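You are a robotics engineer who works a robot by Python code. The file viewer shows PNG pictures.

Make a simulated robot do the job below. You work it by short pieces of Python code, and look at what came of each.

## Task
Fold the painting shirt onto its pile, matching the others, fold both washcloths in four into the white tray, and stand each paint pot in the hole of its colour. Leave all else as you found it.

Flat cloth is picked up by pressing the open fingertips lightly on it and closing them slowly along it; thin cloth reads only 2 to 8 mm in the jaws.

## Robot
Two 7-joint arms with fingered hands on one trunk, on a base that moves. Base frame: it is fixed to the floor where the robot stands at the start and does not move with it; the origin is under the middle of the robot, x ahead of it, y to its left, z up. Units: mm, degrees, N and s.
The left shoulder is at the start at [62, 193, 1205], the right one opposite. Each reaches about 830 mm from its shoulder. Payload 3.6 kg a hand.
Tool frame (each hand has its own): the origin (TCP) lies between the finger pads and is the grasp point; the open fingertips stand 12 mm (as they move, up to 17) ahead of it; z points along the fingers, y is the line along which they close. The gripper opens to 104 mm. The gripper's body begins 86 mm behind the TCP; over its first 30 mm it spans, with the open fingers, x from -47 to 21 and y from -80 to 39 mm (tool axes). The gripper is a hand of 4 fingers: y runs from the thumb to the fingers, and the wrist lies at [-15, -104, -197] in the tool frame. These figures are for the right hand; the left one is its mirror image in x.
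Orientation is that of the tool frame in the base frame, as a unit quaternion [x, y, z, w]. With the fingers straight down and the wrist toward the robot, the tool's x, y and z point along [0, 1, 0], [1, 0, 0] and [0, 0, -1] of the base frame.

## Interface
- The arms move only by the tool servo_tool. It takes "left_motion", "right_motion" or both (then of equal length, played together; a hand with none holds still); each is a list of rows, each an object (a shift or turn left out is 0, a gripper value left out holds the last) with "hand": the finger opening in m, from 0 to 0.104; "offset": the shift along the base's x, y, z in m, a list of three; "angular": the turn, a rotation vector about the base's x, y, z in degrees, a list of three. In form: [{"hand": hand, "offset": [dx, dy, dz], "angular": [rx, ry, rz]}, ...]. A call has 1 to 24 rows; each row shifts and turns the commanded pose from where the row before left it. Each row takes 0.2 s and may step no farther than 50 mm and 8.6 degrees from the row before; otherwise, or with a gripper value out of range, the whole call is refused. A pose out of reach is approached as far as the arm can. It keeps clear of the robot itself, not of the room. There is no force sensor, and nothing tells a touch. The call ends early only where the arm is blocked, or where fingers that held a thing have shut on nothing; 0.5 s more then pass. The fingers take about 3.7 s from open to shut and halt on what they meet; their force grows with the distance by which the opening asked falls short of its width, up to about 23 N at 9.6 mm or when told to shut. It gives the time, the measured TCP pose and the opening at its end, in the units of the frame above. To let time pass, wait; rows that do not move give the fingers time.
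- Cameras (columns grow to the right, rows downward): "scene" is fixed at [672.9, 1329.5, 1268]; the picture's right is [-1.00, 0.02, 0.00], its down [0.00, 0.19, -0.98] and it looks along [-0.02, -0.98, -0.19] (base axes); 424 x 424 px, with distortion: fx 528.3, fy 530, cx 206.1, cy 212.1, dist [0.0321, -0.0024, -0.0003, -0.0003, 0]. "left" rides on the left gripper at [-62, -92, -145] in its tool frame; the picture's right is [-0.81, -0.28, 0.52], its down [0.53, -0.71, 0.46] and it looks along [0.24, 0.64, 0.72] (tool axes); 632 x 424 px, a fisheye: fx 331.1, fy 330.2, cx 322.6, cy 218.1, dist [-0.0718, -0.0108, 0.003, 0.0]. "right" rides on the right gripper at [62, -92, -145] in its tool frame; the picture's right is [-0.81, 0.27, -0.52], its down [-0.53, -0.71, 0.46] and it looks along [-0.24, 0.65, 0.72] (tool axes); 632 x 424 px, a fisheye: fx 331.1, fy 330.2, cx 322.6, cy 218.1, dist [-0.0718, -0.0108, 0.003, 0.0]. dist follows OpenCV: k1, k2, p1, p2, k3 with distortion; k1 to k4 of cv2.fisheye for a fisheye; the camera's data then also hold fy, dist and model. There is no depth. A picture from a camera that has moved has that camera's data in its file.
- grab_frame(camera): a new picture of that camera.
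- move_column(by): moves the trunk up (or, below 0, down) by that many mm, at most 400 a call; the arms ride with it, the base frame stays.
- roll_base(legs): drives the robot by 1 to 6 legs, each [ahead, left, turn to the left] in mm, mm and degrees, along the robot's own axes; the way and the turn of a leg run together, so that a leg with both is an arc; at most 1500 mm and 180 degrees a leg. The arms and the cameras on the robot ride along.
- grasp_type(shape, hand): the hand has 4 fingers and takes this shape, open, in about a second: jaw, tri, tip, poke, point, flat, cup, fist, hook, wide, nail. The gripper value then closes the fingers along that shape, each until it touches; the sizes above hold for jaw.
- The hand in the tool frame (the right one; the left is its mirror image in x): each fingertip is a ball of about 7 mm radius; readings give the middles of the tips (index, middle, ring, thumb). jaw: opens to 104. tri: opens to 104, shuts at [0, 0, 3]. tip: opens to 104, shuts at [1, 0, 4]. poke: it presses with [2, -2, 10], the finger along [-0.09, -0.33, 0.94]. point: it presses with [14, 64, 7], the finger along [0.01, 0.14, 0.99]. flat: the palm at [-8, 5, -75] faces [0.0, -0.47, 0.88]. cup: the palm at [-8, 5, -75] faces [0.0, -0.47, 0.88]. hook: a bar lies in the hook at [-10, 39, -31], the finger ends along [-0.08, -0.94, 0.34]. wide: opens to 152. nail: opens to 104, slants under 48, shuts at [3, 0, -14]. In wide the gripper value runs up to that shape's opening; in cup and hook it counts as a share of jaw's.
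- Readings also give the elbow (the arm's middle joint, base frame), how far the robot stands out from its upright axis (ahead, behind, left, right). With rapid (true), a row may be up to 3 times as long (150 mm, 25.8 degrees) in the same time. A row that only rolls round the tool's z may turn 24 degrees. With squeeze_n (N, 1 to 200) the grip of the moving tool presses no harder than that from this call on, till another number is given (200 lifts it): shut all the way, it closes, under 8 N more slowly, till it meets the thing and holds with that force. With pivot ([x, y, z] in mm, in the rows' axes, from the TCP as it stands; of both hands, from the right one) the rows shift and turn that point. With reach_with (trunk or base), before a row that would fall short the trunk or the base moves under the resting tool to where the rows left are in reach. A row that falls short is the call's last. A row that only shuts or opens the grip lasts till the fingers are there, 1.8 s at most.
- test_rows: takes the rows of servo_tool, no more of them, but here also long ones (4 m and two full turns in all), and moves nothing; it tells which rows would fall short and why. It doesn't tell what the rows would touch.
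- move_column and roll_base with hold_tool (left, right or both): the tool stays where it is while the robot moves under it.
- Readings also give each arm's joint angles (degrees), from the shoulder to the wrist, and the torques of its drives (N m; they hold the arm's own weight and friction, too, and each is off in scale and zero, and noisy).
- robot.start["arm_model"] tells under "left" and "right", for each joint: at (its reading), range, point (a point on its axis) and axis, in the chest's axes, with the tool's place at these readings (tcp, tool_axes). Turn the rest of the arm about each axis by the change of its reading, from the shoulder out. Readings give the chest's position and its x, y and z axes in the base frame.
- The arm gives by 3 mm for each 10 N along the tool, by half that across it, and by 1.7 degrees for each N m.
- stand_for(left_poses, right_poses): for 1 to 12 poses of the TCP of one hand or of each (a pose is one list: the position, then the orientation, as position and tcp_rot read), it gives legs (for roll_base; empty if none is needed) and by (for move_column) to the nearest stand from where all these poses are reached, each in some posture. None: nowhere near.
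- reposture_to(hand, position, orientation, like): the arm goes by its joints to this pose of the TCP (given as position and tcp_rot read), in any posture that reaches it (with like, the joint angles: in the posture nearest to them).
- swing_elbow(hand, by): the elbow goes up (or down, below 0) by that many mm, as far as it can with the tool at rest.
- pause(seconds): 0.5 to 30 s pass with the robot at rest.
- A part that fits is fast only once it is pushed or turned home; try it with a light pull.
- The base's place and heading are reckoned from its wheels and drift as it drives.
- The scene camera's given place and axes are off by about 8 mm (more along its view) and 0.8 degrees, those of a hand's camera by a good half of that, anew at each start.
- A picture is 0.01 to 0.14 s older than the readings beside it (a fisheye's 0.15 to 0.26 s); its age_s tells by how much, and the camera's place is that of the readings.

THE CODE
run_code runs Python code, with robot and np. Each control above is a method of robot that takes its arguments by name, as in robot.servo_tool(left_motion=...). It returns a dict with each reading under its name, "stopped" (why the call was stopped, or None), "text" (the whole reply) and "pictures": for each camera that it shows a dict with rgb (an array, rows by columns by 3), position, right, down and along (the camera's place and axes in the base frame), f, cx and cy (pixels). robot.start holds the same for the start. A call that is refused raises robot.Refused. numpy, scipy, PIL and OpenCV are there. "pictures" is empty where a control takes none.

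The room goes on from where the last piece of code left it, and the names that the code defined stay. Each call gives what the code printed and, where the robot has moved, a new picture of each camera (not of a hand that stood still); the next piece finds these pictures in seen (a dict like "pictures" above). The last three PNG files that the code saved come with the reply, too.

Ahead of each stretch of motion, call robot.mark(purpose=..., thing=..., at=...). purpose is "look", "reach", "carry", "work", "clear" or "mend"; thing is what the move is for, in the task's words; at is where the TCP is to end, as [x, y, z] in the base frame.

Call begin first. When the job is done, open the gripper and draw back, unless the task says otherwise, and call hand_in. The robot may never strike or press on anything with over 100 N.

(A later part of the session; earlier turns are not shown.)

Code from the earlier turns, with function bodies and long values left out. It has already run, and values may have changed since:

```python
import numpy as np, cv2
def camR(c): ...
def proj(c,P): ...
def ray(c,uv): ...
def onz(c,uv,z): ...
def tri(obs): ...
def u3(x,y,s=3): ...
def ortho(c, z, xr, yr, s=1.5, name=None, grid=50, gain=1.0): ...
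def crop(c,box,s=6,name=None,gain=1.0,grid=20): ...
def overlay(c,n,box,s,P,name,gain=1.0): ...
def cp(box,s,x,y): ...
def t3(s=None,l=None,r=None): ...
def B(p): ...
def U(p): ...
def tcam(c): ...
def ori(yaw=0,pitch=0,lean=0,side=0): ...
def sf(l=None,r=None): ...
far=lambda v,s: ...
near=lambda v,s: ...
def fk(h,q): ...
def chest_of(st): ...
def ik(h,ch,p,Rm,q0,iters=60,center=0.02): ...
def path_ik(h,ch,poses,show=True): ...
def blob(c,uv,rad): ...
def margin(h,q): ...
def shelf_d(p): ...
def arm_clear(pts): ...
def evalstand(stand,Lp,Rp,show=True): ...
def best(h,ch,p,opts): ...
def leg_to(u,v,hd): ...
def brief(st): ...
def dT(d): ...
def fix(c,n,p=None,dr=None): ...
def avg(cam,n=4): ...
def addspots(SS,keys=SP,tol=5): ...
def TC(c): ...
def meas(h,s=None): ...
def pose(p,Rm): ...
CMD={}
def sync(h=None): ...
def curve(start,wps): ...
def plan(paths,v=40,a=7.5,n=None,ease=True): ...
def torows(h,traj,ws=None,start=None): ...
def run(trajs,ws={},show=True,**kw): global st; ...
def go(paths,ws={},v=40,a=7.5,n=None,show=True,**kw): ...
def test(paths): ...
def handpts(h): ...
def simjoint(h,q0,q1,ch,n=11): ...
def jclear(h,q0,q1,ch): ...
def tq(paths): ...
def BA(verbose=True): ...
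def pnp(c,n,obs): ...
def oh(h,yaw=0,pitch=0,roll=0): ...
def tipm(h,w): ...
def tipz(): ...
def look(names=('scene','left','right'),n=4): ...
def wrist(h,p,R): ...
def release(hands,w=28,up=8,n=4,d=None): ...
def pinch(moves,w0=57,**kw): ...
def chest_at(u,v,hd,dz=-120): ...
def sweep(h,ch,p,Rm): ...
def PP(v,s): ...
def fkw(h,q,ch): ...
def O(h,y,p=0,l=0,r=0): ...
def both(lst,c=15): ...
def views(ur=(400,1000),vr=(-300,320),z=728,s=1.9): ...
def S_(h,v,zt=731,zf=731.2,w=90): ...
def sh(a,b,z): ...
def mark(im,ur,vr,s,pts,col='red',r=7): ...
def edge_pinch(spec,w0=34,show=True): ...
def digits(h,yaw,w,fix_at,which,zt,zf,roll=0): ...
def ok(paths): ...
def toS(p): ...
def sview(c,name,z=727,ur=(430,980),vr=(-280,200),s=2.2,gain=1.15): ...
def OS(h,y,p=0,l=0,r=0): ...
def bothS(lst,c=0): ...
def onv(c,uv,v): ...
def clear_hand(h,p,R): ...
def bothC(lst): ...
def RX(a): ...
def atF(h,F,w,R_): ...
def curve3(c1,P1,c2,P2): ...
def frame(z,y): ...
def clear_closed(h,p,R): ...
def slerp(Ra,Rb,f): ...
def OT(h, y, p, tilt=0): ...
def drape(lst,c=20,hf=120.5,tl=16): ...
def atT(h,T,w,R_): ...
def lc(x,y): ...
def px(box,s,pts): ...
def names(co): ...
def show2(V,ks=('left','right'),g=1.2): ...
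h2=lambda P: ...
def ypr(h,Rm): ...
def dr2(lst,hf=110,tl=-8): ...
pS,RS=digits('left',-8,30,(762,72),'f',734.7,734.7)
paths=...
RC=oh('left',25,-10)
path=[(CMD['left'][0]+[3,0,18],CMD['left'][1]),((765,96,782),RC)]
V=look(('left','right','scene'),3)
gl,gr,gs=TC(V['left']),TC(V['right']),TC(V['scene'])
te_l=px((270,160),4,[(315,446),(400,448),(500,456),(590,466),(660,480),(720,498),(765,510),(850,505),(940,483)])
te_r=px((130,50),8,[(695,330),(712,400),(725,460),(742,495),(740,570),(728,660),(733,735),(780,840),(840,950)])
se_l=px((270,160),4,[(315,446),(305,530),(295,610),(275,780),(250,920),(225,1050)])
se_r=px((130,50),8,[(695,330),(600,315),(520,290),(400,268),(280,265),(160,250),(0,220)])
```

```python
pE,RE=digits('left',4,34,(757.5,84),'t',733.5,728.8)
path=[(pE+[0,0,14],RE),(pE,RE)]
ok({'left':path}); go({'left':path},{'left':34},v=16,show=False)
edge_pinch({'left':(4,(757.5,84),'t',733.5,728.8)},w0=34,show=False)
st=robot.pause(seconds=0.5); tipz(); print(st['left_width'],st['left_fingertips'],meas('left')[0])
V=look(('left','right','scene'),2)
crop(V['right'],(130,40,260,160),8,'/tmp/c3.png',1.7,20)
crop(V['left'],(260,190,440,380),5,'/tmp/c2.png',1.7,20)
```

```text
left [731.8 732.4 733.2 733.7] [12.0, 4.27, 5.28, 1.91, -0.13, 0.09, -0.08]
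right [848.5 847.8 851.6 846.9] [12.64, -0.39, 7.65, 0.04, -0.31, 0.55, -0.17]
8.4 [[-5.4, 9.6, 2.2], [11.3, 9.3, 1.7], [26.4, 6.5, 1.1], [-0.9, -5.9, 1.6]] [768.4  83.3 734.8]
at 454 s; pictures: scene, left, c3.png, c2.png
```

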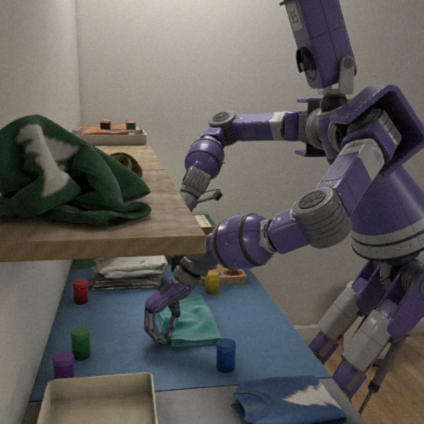

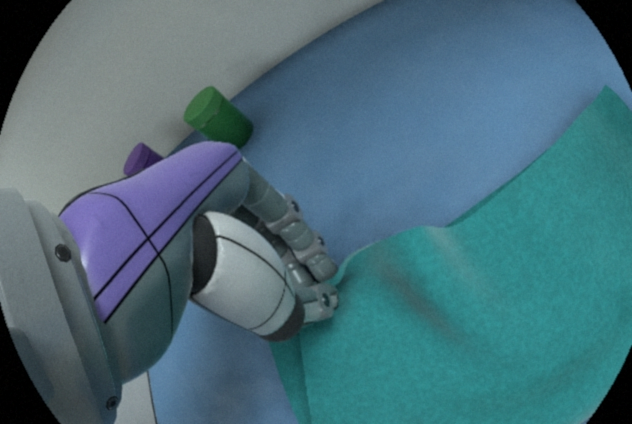

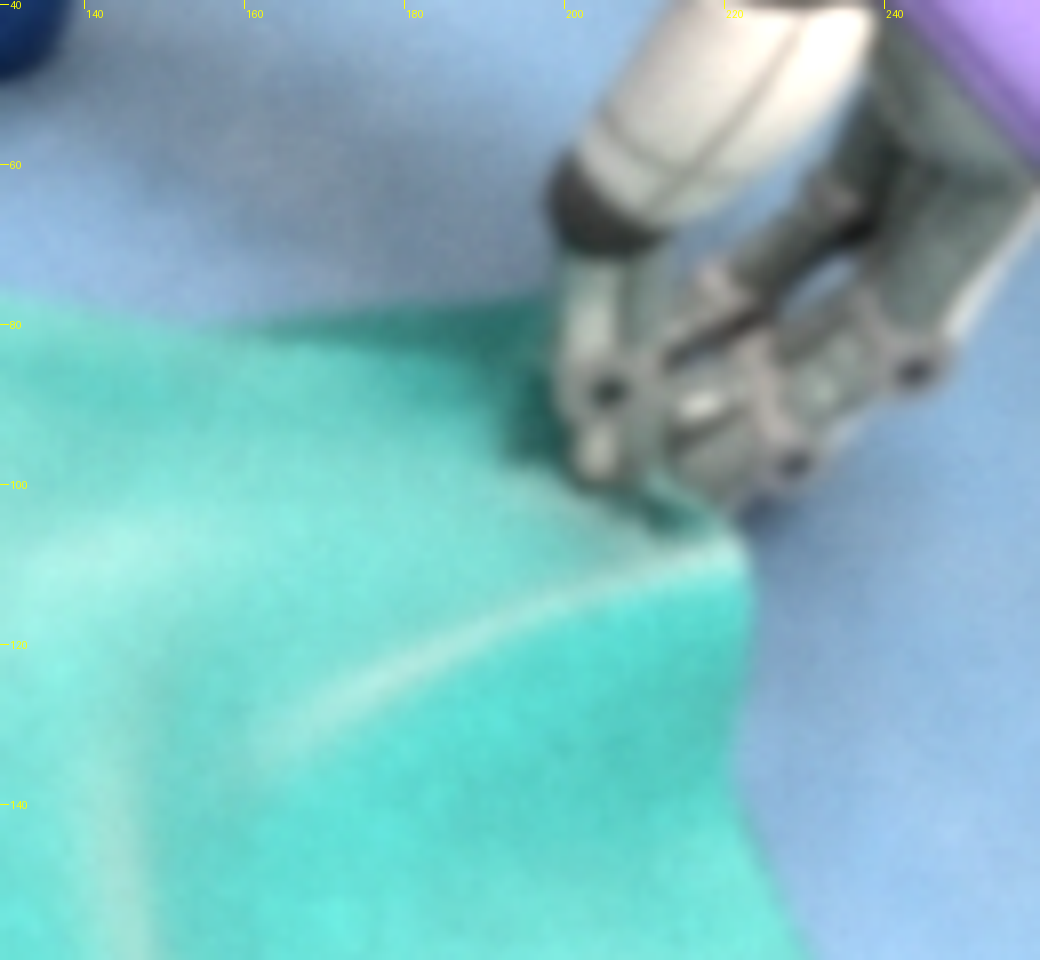

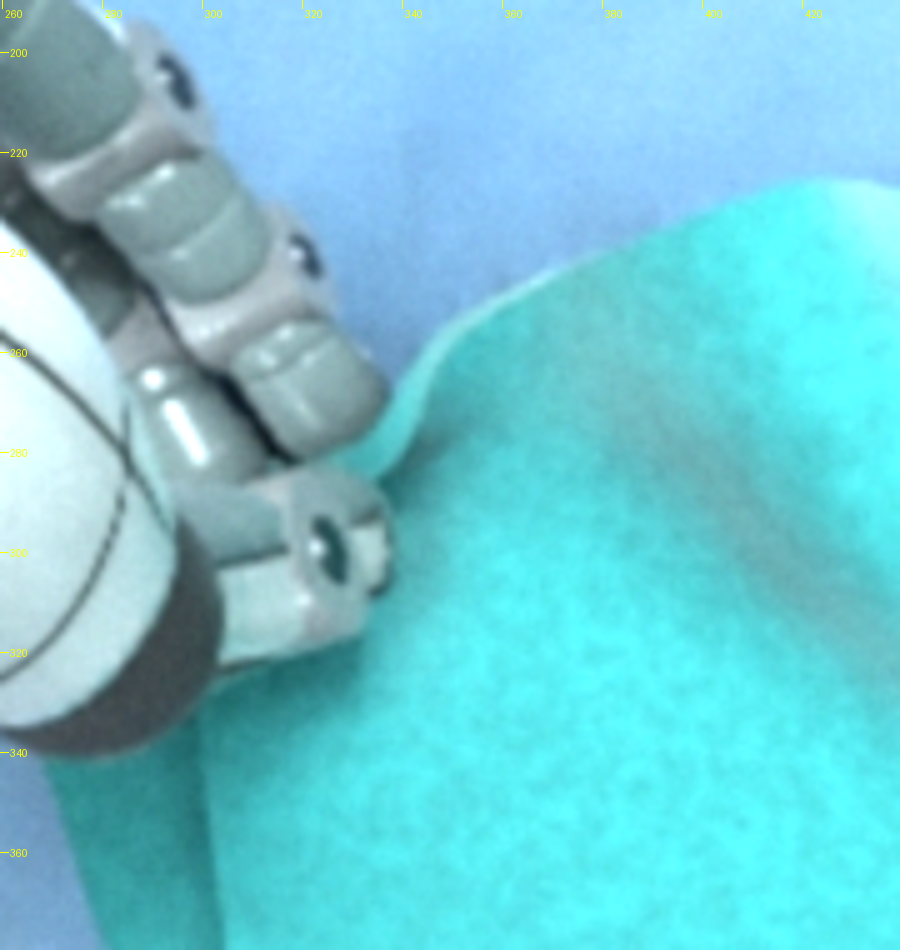

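```python
R2=oh('left',0,-8)
path=[((763,86,752),RE),((738,96,774),R2),((716,103,782),R2),((722,107,768),R2),((742,110,748),R2)]
ok({'left':path}); go({'left':path},v=12,show=False)
st=robot.pause(seconds=0.5); print(st['left_width'],st['left_fingertips'],meas('left')[0])
V=look(('left','right','scene'),2); gl,gr,gs=TC(V['left']),TC(V['right']),TC(V['scene'])
ortho(gr,731,(600,820),(-200,150),3,'/tmp/o2.png',20,1.6)
crop(V['left'],(260,160,520,424),4,'/tmp/c2.png',1.7,20)
crop(V['scene'],(130,280,240,370),9,'/tmp/c1.png',2.0,10)
```

```text
4.8 [[-7.1, 9.2, 3.5], [10.8, 5.7, 1.5], [26.7, 4.1, -0.2], [-0.2, -3.9, 1.2]] [742.2 109.  748.4]
at 458 s; pictures: scene, left, o2.png, c2.png, c1.png
```

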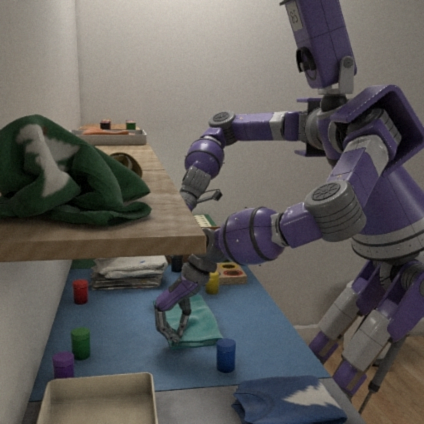

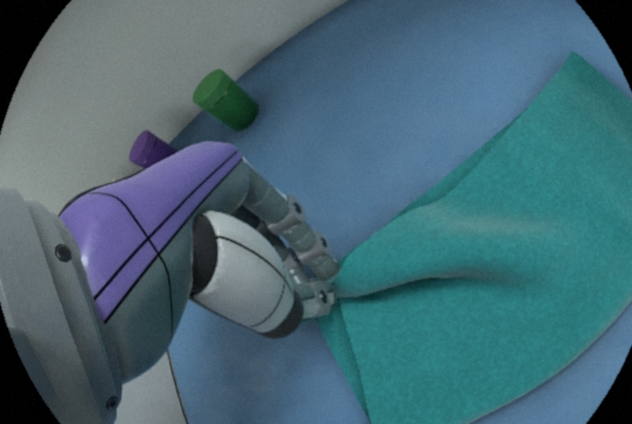

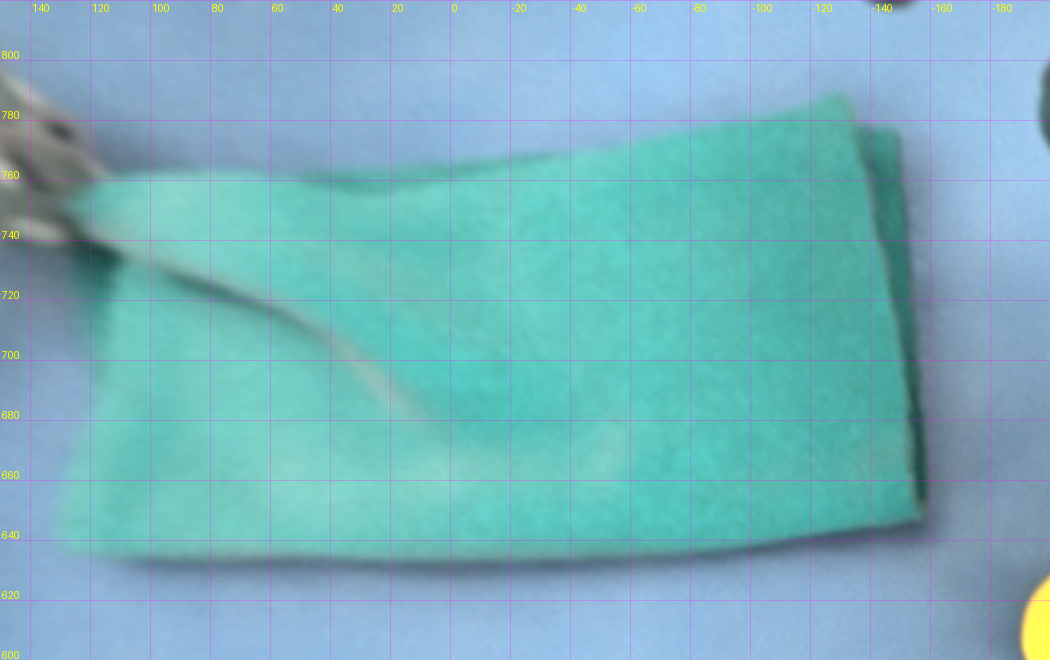

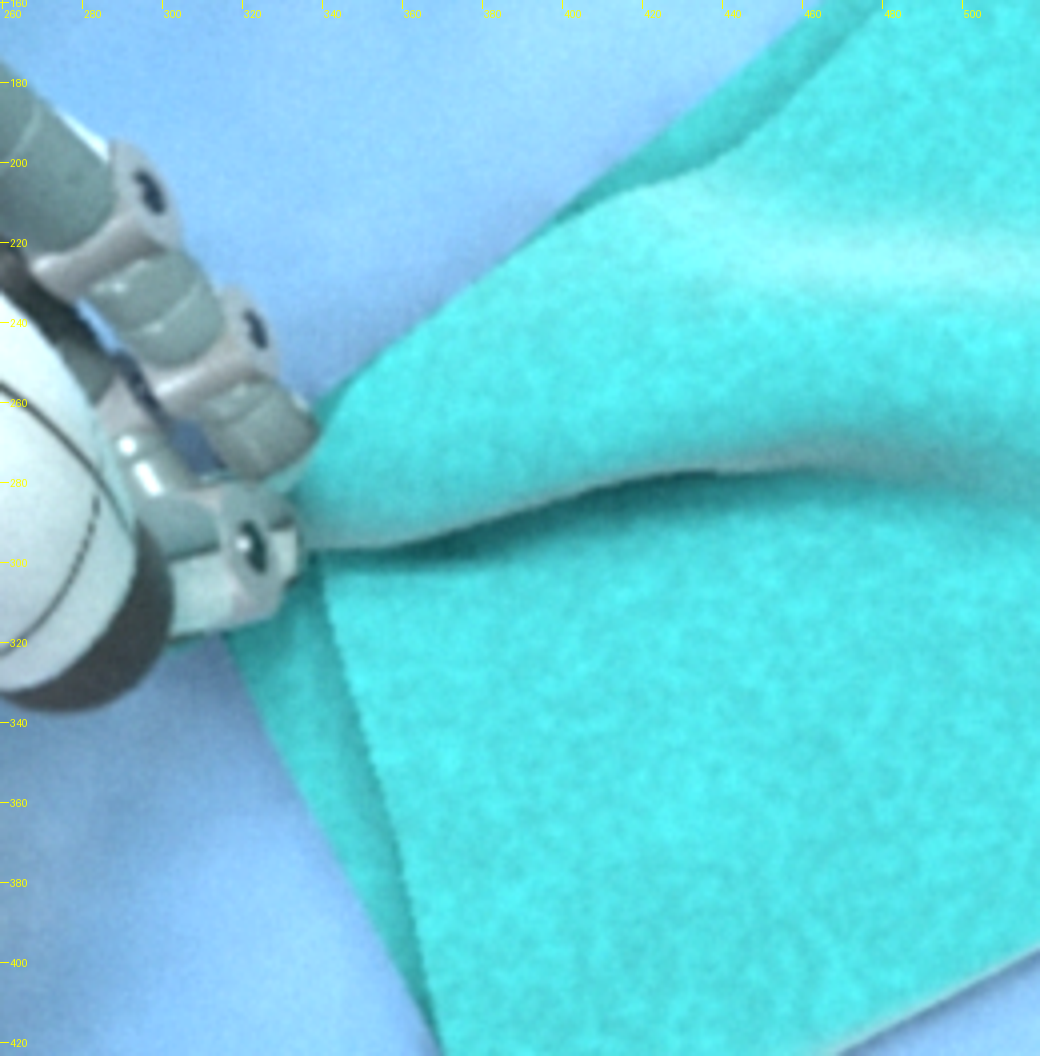

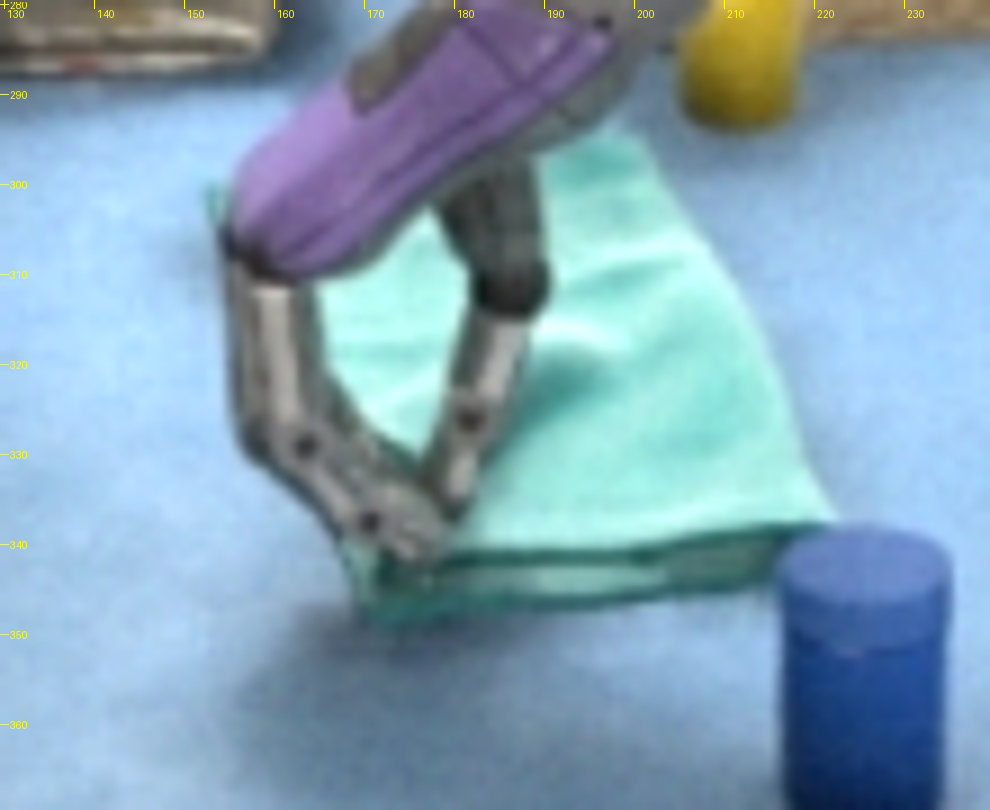

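```python
path=[((730,104,772),R2),((700,92,805),oh('left',-4,-6)),((668,84,826),oh('left',-8,-4)),((645,82,826),oh('left',-10,-3))]
ok({'left':path}); go({'left':path},v=12,show=False)
st=robot.pause(seconds=0.5); print(st['left_width'],st['left_fingertips'],meas('left')[0])
V=look(('left','right','scene'),1); gl,gr,gs=TC(V['left']),TC(V['right']),TC(V['scene'])
ortho(gr,731,(590,820),(-200,160),3,'/tmp/o2.png',20,1.6)
show2(V,('left',),1.6)
crop(V['scene'],(130,260,250,370),8,'/tmp/c1.png',2.0,10)
```

```text
4.6 [[-7.1, 9.2, 3.5], [10.8, 5.7, 1.5], [26.7, 4.1, -0.2], [-0.2, -3.9, 1.2]] [645.3  80.6 826.8]
at 461 s; pictures: scene, left, o2.png, v_left.png, c1.png
```

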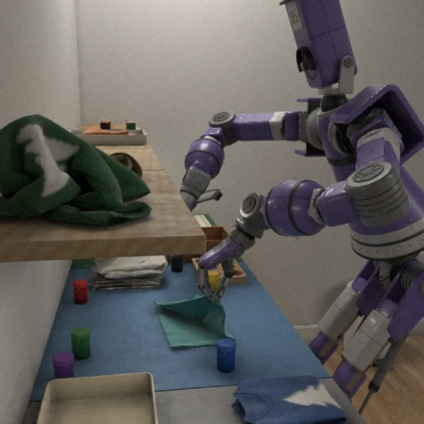

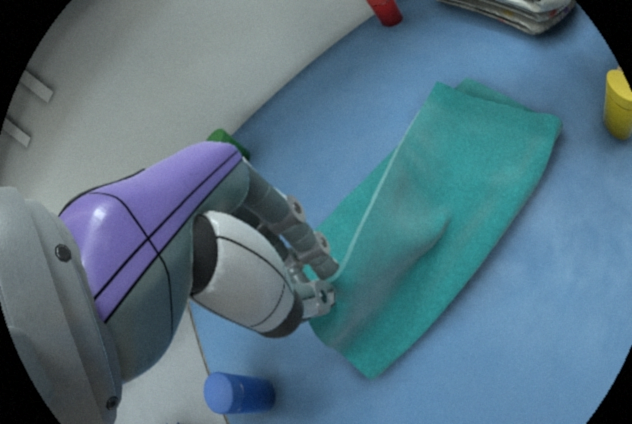

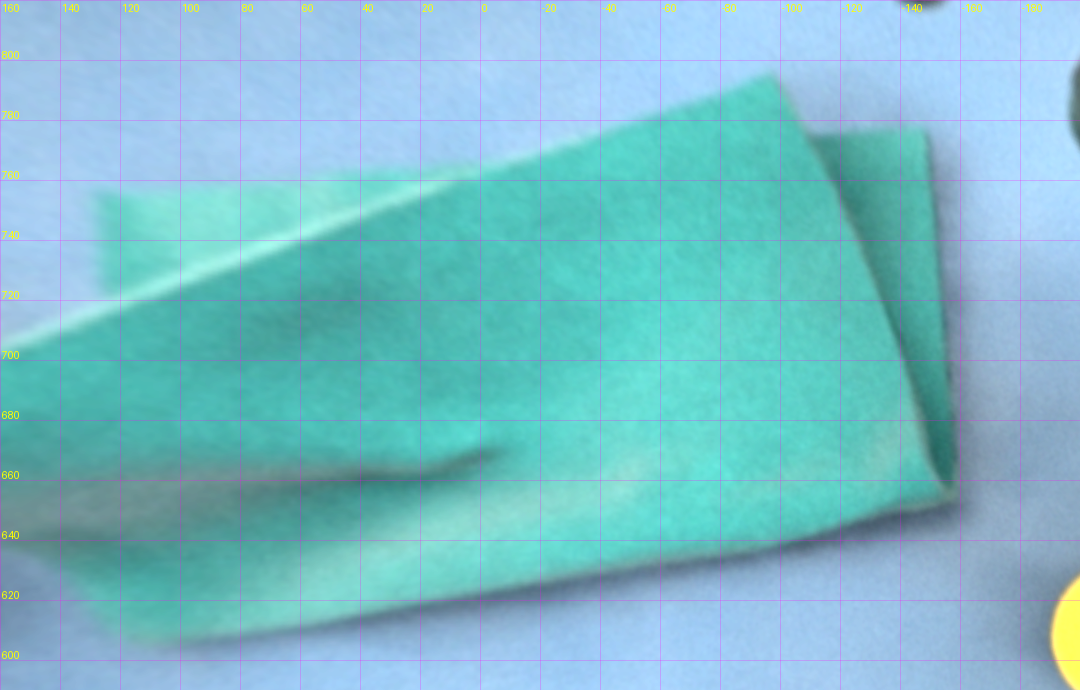

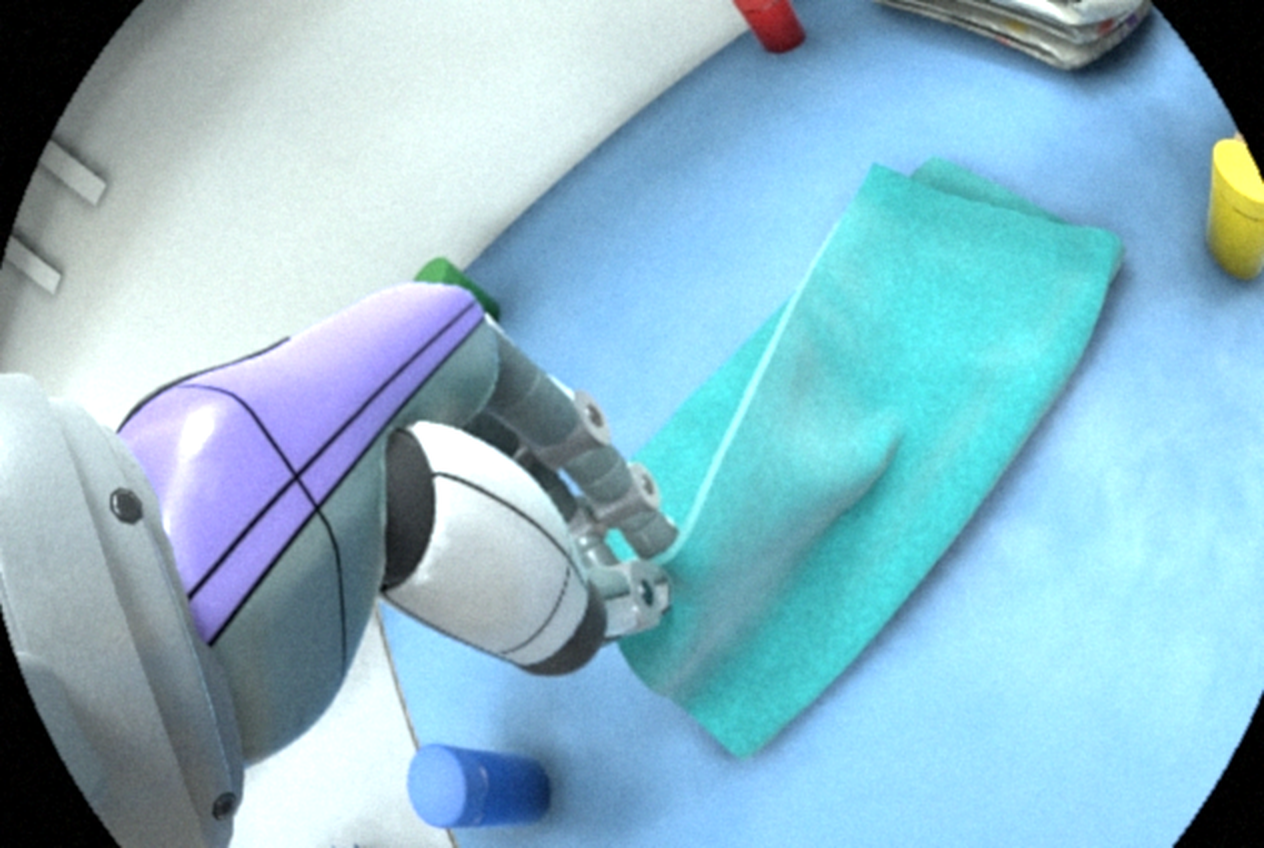

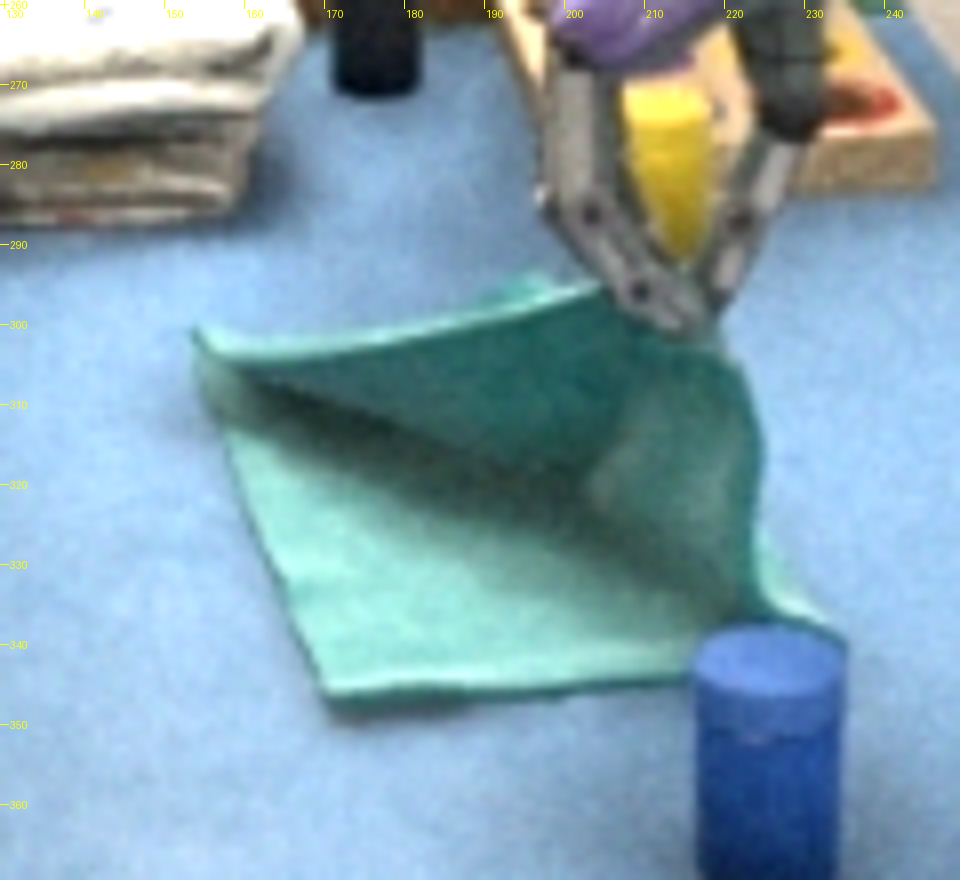

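```python
V=look(('left','right','scene'),3); gl,gr,gs=TC(V['left']),TC(V['right']),TC(V['scene']); VI=V
crop(V['right'],(130,150,330,320),5,'/tmp/c3.png',1.7,20)
crop(V['left'],(380,60,580,200),5,'/tmp/c2.png',1.7,20)
print(np.ravel(proj(gr,np.array([[795,-97,731.]]))))
```

```text
[273.7 212.5]
at 461 s; pictures: c3.png, c2.png
```

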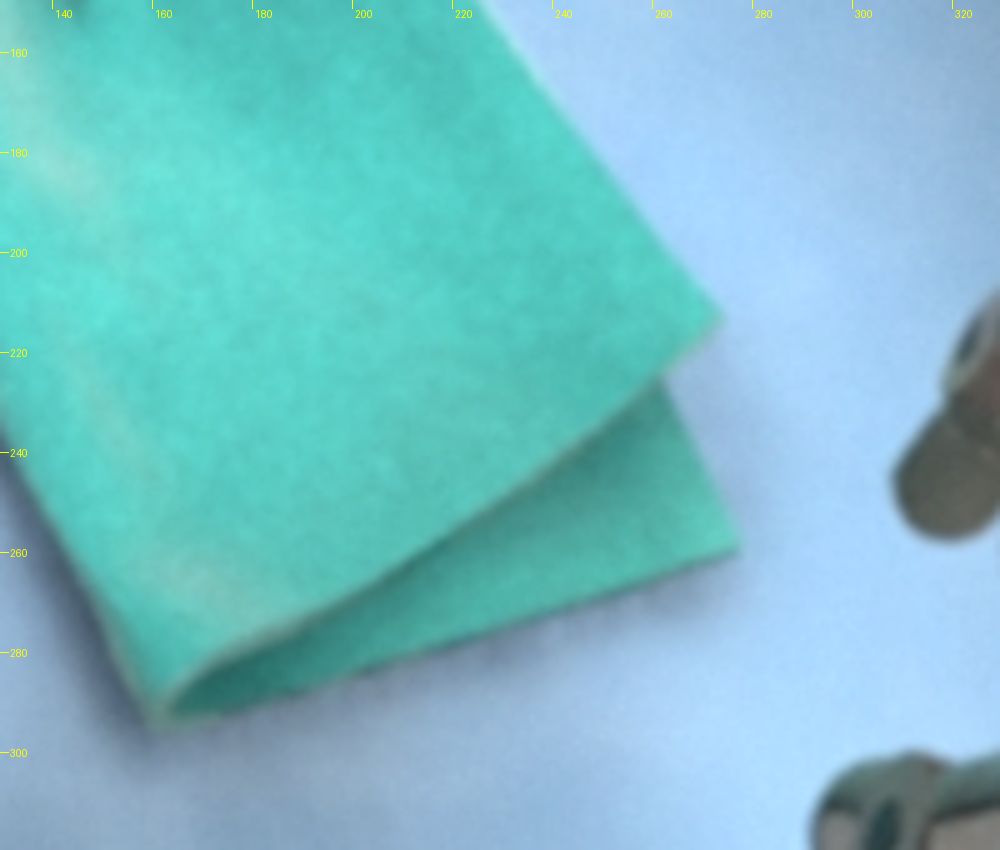

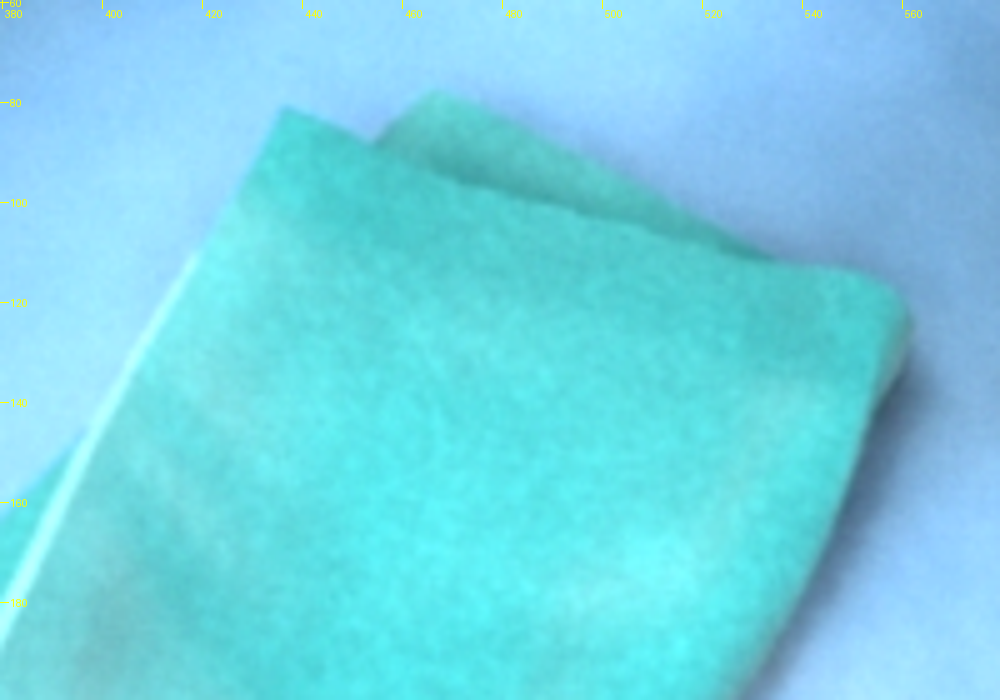

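```python
bl2=(380,60); br2=(130,150)
print('top corner',tri([(gl,px(bl2,5,[(285,105)])[0]),(gr,px(br2,5,[(723,318)])[0])]))
print('bottom corner',tri([(gl,px(bl2,5,[(437,89)])[0]),(gr,px(br2,5,[(741,548)])[0])]))
print('fold end',tri([(gl,px(bl2,5,[(912,320)])[0]),(gr,px(br2,5,[(152,720)])[0])]))
se_l=px(bl2,5,[(285,105),(370,145),(450,180),(550,203),(650,228),(770,258),(860,270)])
se_r=px(br2,5,[(723,318),(660,375),(560,455),(450,530),(350,597),(250,642),(165,700)])
print(np.round(curve3(gl,se_l,gr,se_r)))
te_l=px(bl2,5,[(285,105),(240,185),(190,255),(135,350),(85,435),(0,600)])
te_s=px((130,260),8,[(192,328),(215,350),(260,355),(350,342),(450,318),(560,292)])
te_r=px(br2,5,[(723,318),(660,240),(590,145),(530,65),(483,0)])+[(205,120),(170,70)]
print(np.round(curve3(gl,te_l,gs,te_s))); print(np.round(curve3(gl,te_l,gr,te_r)))
print('bottom left corner',onz(gs,px((130,260),8,[(326,695)])[0],727))
```

```text
top corner (array([ 783. , -106.7,  748.6]), [0.8567181348764898, 0.8426358138494412])
bottom corner (array([ 780.9, -146.6,  725.1]), [0.14859695770316525, 0.13003044609660067])
fold end (array([ 654.1, -157.4,  732.6]), [0.8989367141009721, 1.0072408275515072])
[[ 783. -107.  749.]
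 [ 768. -114.  740.]
 [ 752. -120.  734.]
 [ 731. -129.  733.]
 [ 710. -137.  733.]
 [ 685. -146.  736.]
 [ 666. -153.  742.]]
[[ 783. -106.  750.]
 [ 773.  -82.  751.]
 [ 760.  -60.  759.]
 [ 740.  -34.  771.]
 [ 723.  -14.  783.]
 [ 696.   16.  800.]]
[[ 783. -107.  749.]
 [ 785.  -89.  738.]
 [ 790.  -73.  727.]
 [ 763.  -42.  746.]
 [ 743.  -19.  760.]
 [ 699.   16.  796.]]
bottom left corner [759.3 117.7 727. ]
at 461 s; pictures: none, as the robot has not moved
```

```python
Rq=oh('right',-12,-24)
hd=np.array([np.cos(np.radians(-12)),np.sin(np.radians(-12)),0]); F1=np.array([766.,-98.5,735.])
pre=[atF('right',F1+hd*42+[0,-14,50],30,slerp(CMD['right'][1],Rq,.8)),atF('right',F1+hd*38+[0,0,12],30,Rq),atF('right',F1+hd*33+[0,0,-1],30,Rq)]
fin=atF('right',F1,4,Rq)
print(tq({'right':pre+[fin]})); evalstand((213,-128,0,-10),[],[pre[-1],fin])
ok({'right':pre+[fin]})
robot.mark(purpose='mend',thing='teal washcloth',at=[float(x) for x in B(fin[0])])
go({'right':pre},{'right':30},v=22,show=False)
st=robot.pause(seconds=0.5); tipz()
V=look(('left','right'),1)
crop(V['right'],(220,160,440,400),4,'/tmp/c3.png',1.7,20)
crop(V['left'],(380,20,580,200),5,'/tmp/c2.png',1.7,20)
```

```text
['every row is in reach']
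   right [ 779.8 -101.4  746.8] m 24 [ 90.   1. -88.  47.  58. -68.  64.] elb [ 559. -299. 1060.] ez 991..1143 shelf 156
   right [759.1 -97.  742.5] m 27 [ 89.   4. -90.  55.  56. -69.  70.] elb [ 557. -314. 1055.] ez 972..1154 shelf 166
left [822.2 824.5 826.4 825.3] [8.84, 5.61, 6.12, 2.63, -0.33, 0.31, -0.04]
right [735.  735.3 737.9 753.4] [16.27, -1.12, 5.16, -0.95, -0.32, 0.24, -0.19]
at 464 s; pictures: scene, right, c3.png, c2.png
```

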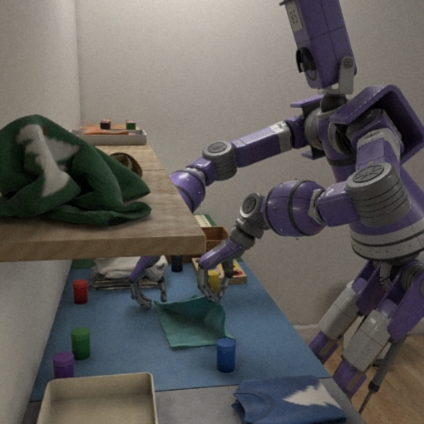

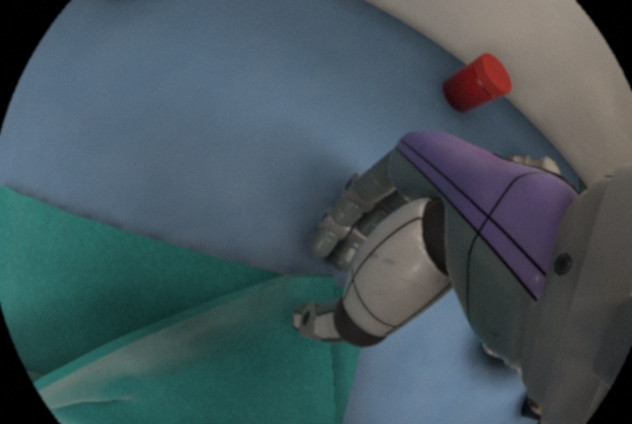

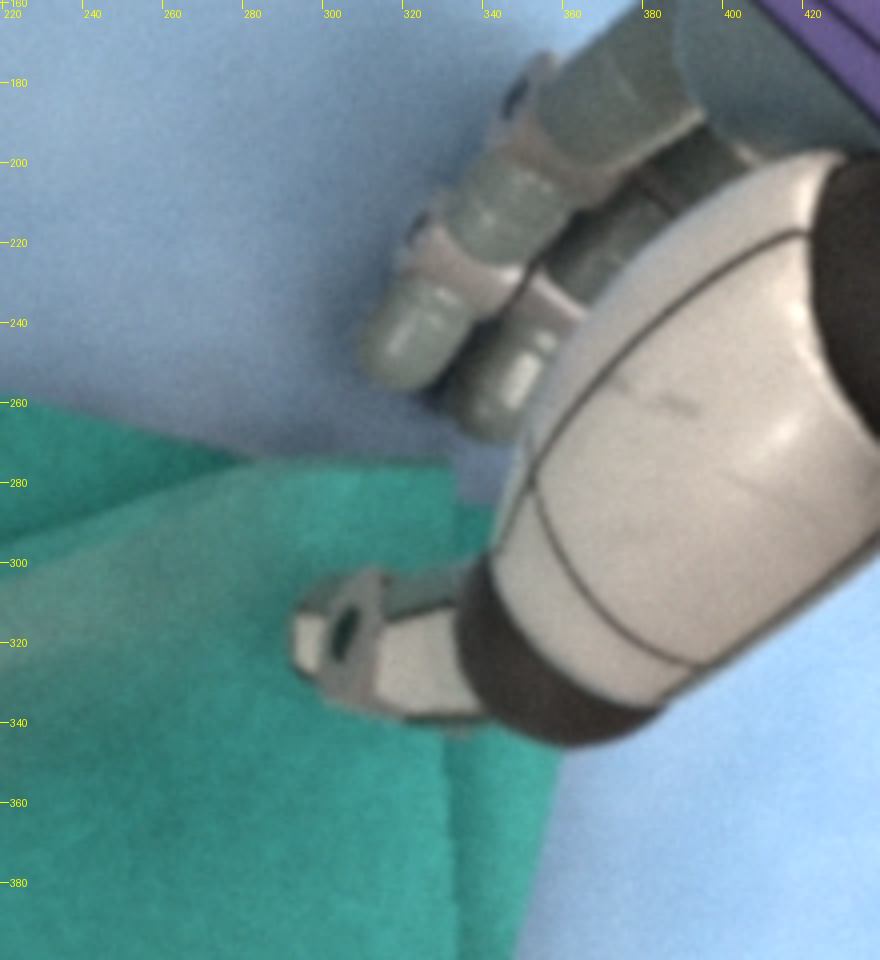

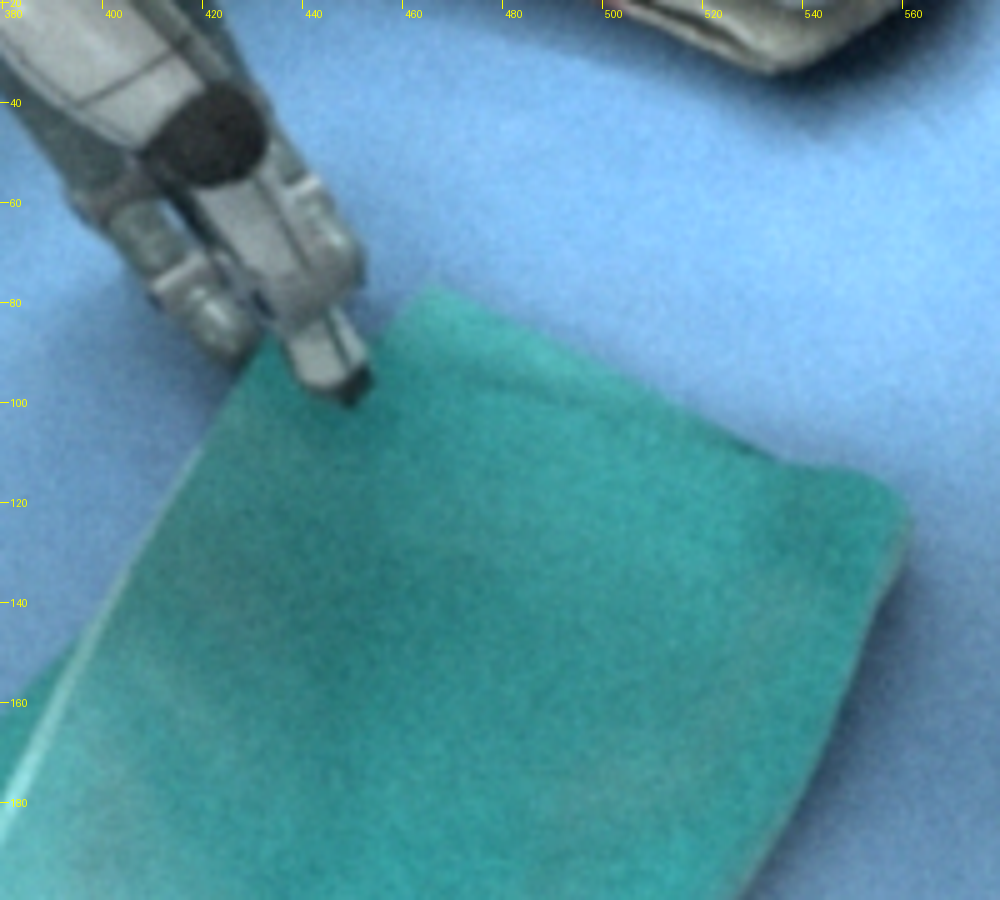

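```python
seq=[(26,25),(19,20),(12,15),(6,10),(1,4),(0,4),(0,4)]
run({'right':[atF('right',F1+hd*d+[0,0,-1+ (1 if d<10 else 0)],w,Rq) for d,w in seq]},{'right':[25,20,15,0,0,0,0]},show=False)
st=robot.pause(seconds=0.5); tipz(); print(st['right_width'],st['right_fingertips'],st['left_width'])
V=look(('left','right'),1)
crop(V['right'],(220,160,440,400),4,'/tmp/c3.png',1.7,20)
crop(V['left'],(380,20,580,200),5,'/tmp/c2.png',1.7,20)
```

```text
left [822.2 824.5 826.4 825.3] [8.94, 5.39, 6.11, 2.65, -0.33, 0.32, -0.05]
right [737.4 736.8 744.1 743.6] [15.48, -1.79, 5.6, -0.8, -0.32, 0.17, -0.18]
0.0 [[6.2, 4.3, 4.7], [-10.4, 3.5, 5.6], [-28.6, -0.2, -0.7], [-0.1, -9.5, 4.0]] 4.6
at 467 s; pictures: scene, right, c3.png, c2.png
```

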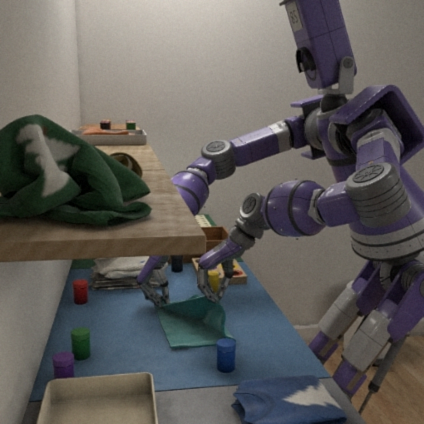

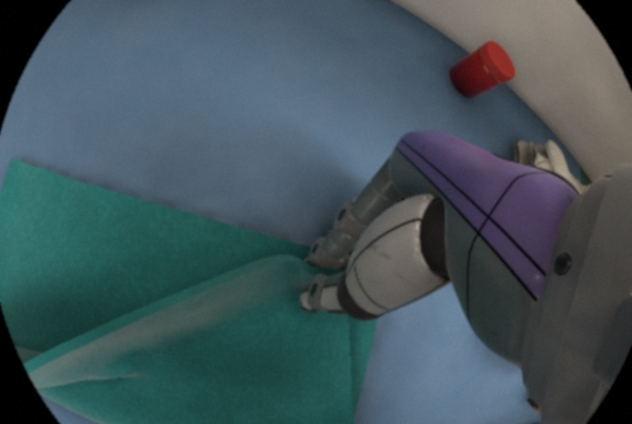

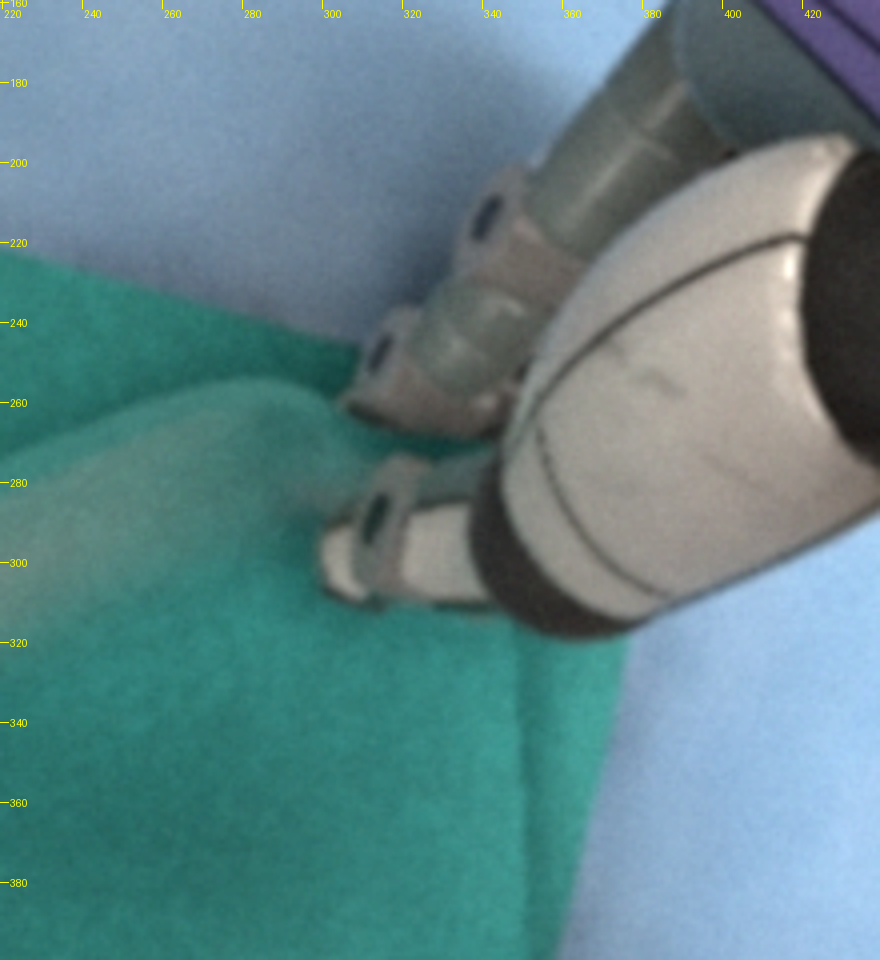

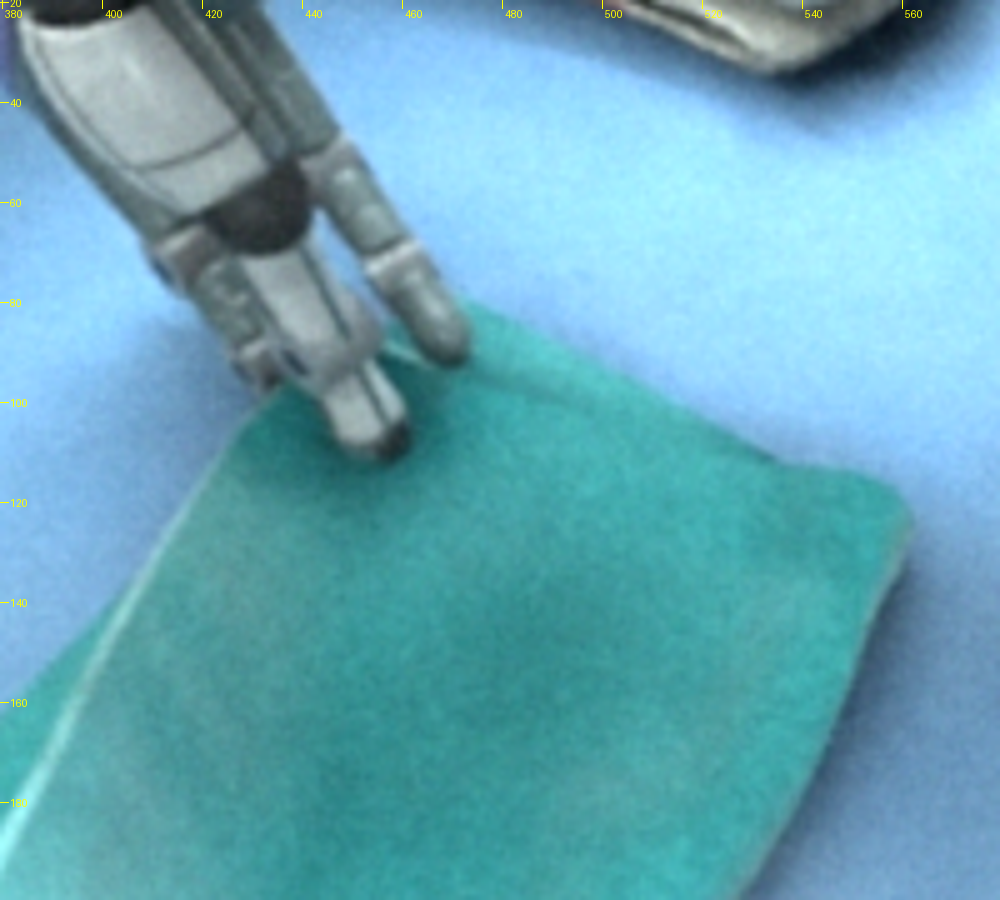

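```python
paths={'right':[((735,-104,785),oh('right',-8,-18)),((688,-125,826),oh('right',-2,-10)),((634,-141,832),oh('right',4,-4))],
       'left':[((642,86,834),oh('left',-8,-3)),((630,92,842),oh('left',-4,-3)),((614,97,842),oh('left',0,-3))]}
ok(paths); go(paths,v=12,show=False)
st=robot.pause(seconds=0.5); print(st['right_width'],st['right_fingertips'],st['left_width'])
V=look(('left','right','scene'),1); gl,gr,gs=TC(V['left']),TC(V['right']),TC(V['scene'])
show2(V,('left','right'),1.6)
crop(V['scene'],(130,250,260,370),8,'/tmp/c1.png',2.0,10)
```

```text
0.0 [[6.4, 4.0, 5.3], [-10.4, 3.5, 5.6], [-28.6, -0.2, -0.7], [0.4, -9.1, 4.0]] 4.6
at 471 s; pictures: scene, right, left, v_left.png, v_right.png, c1.png
```

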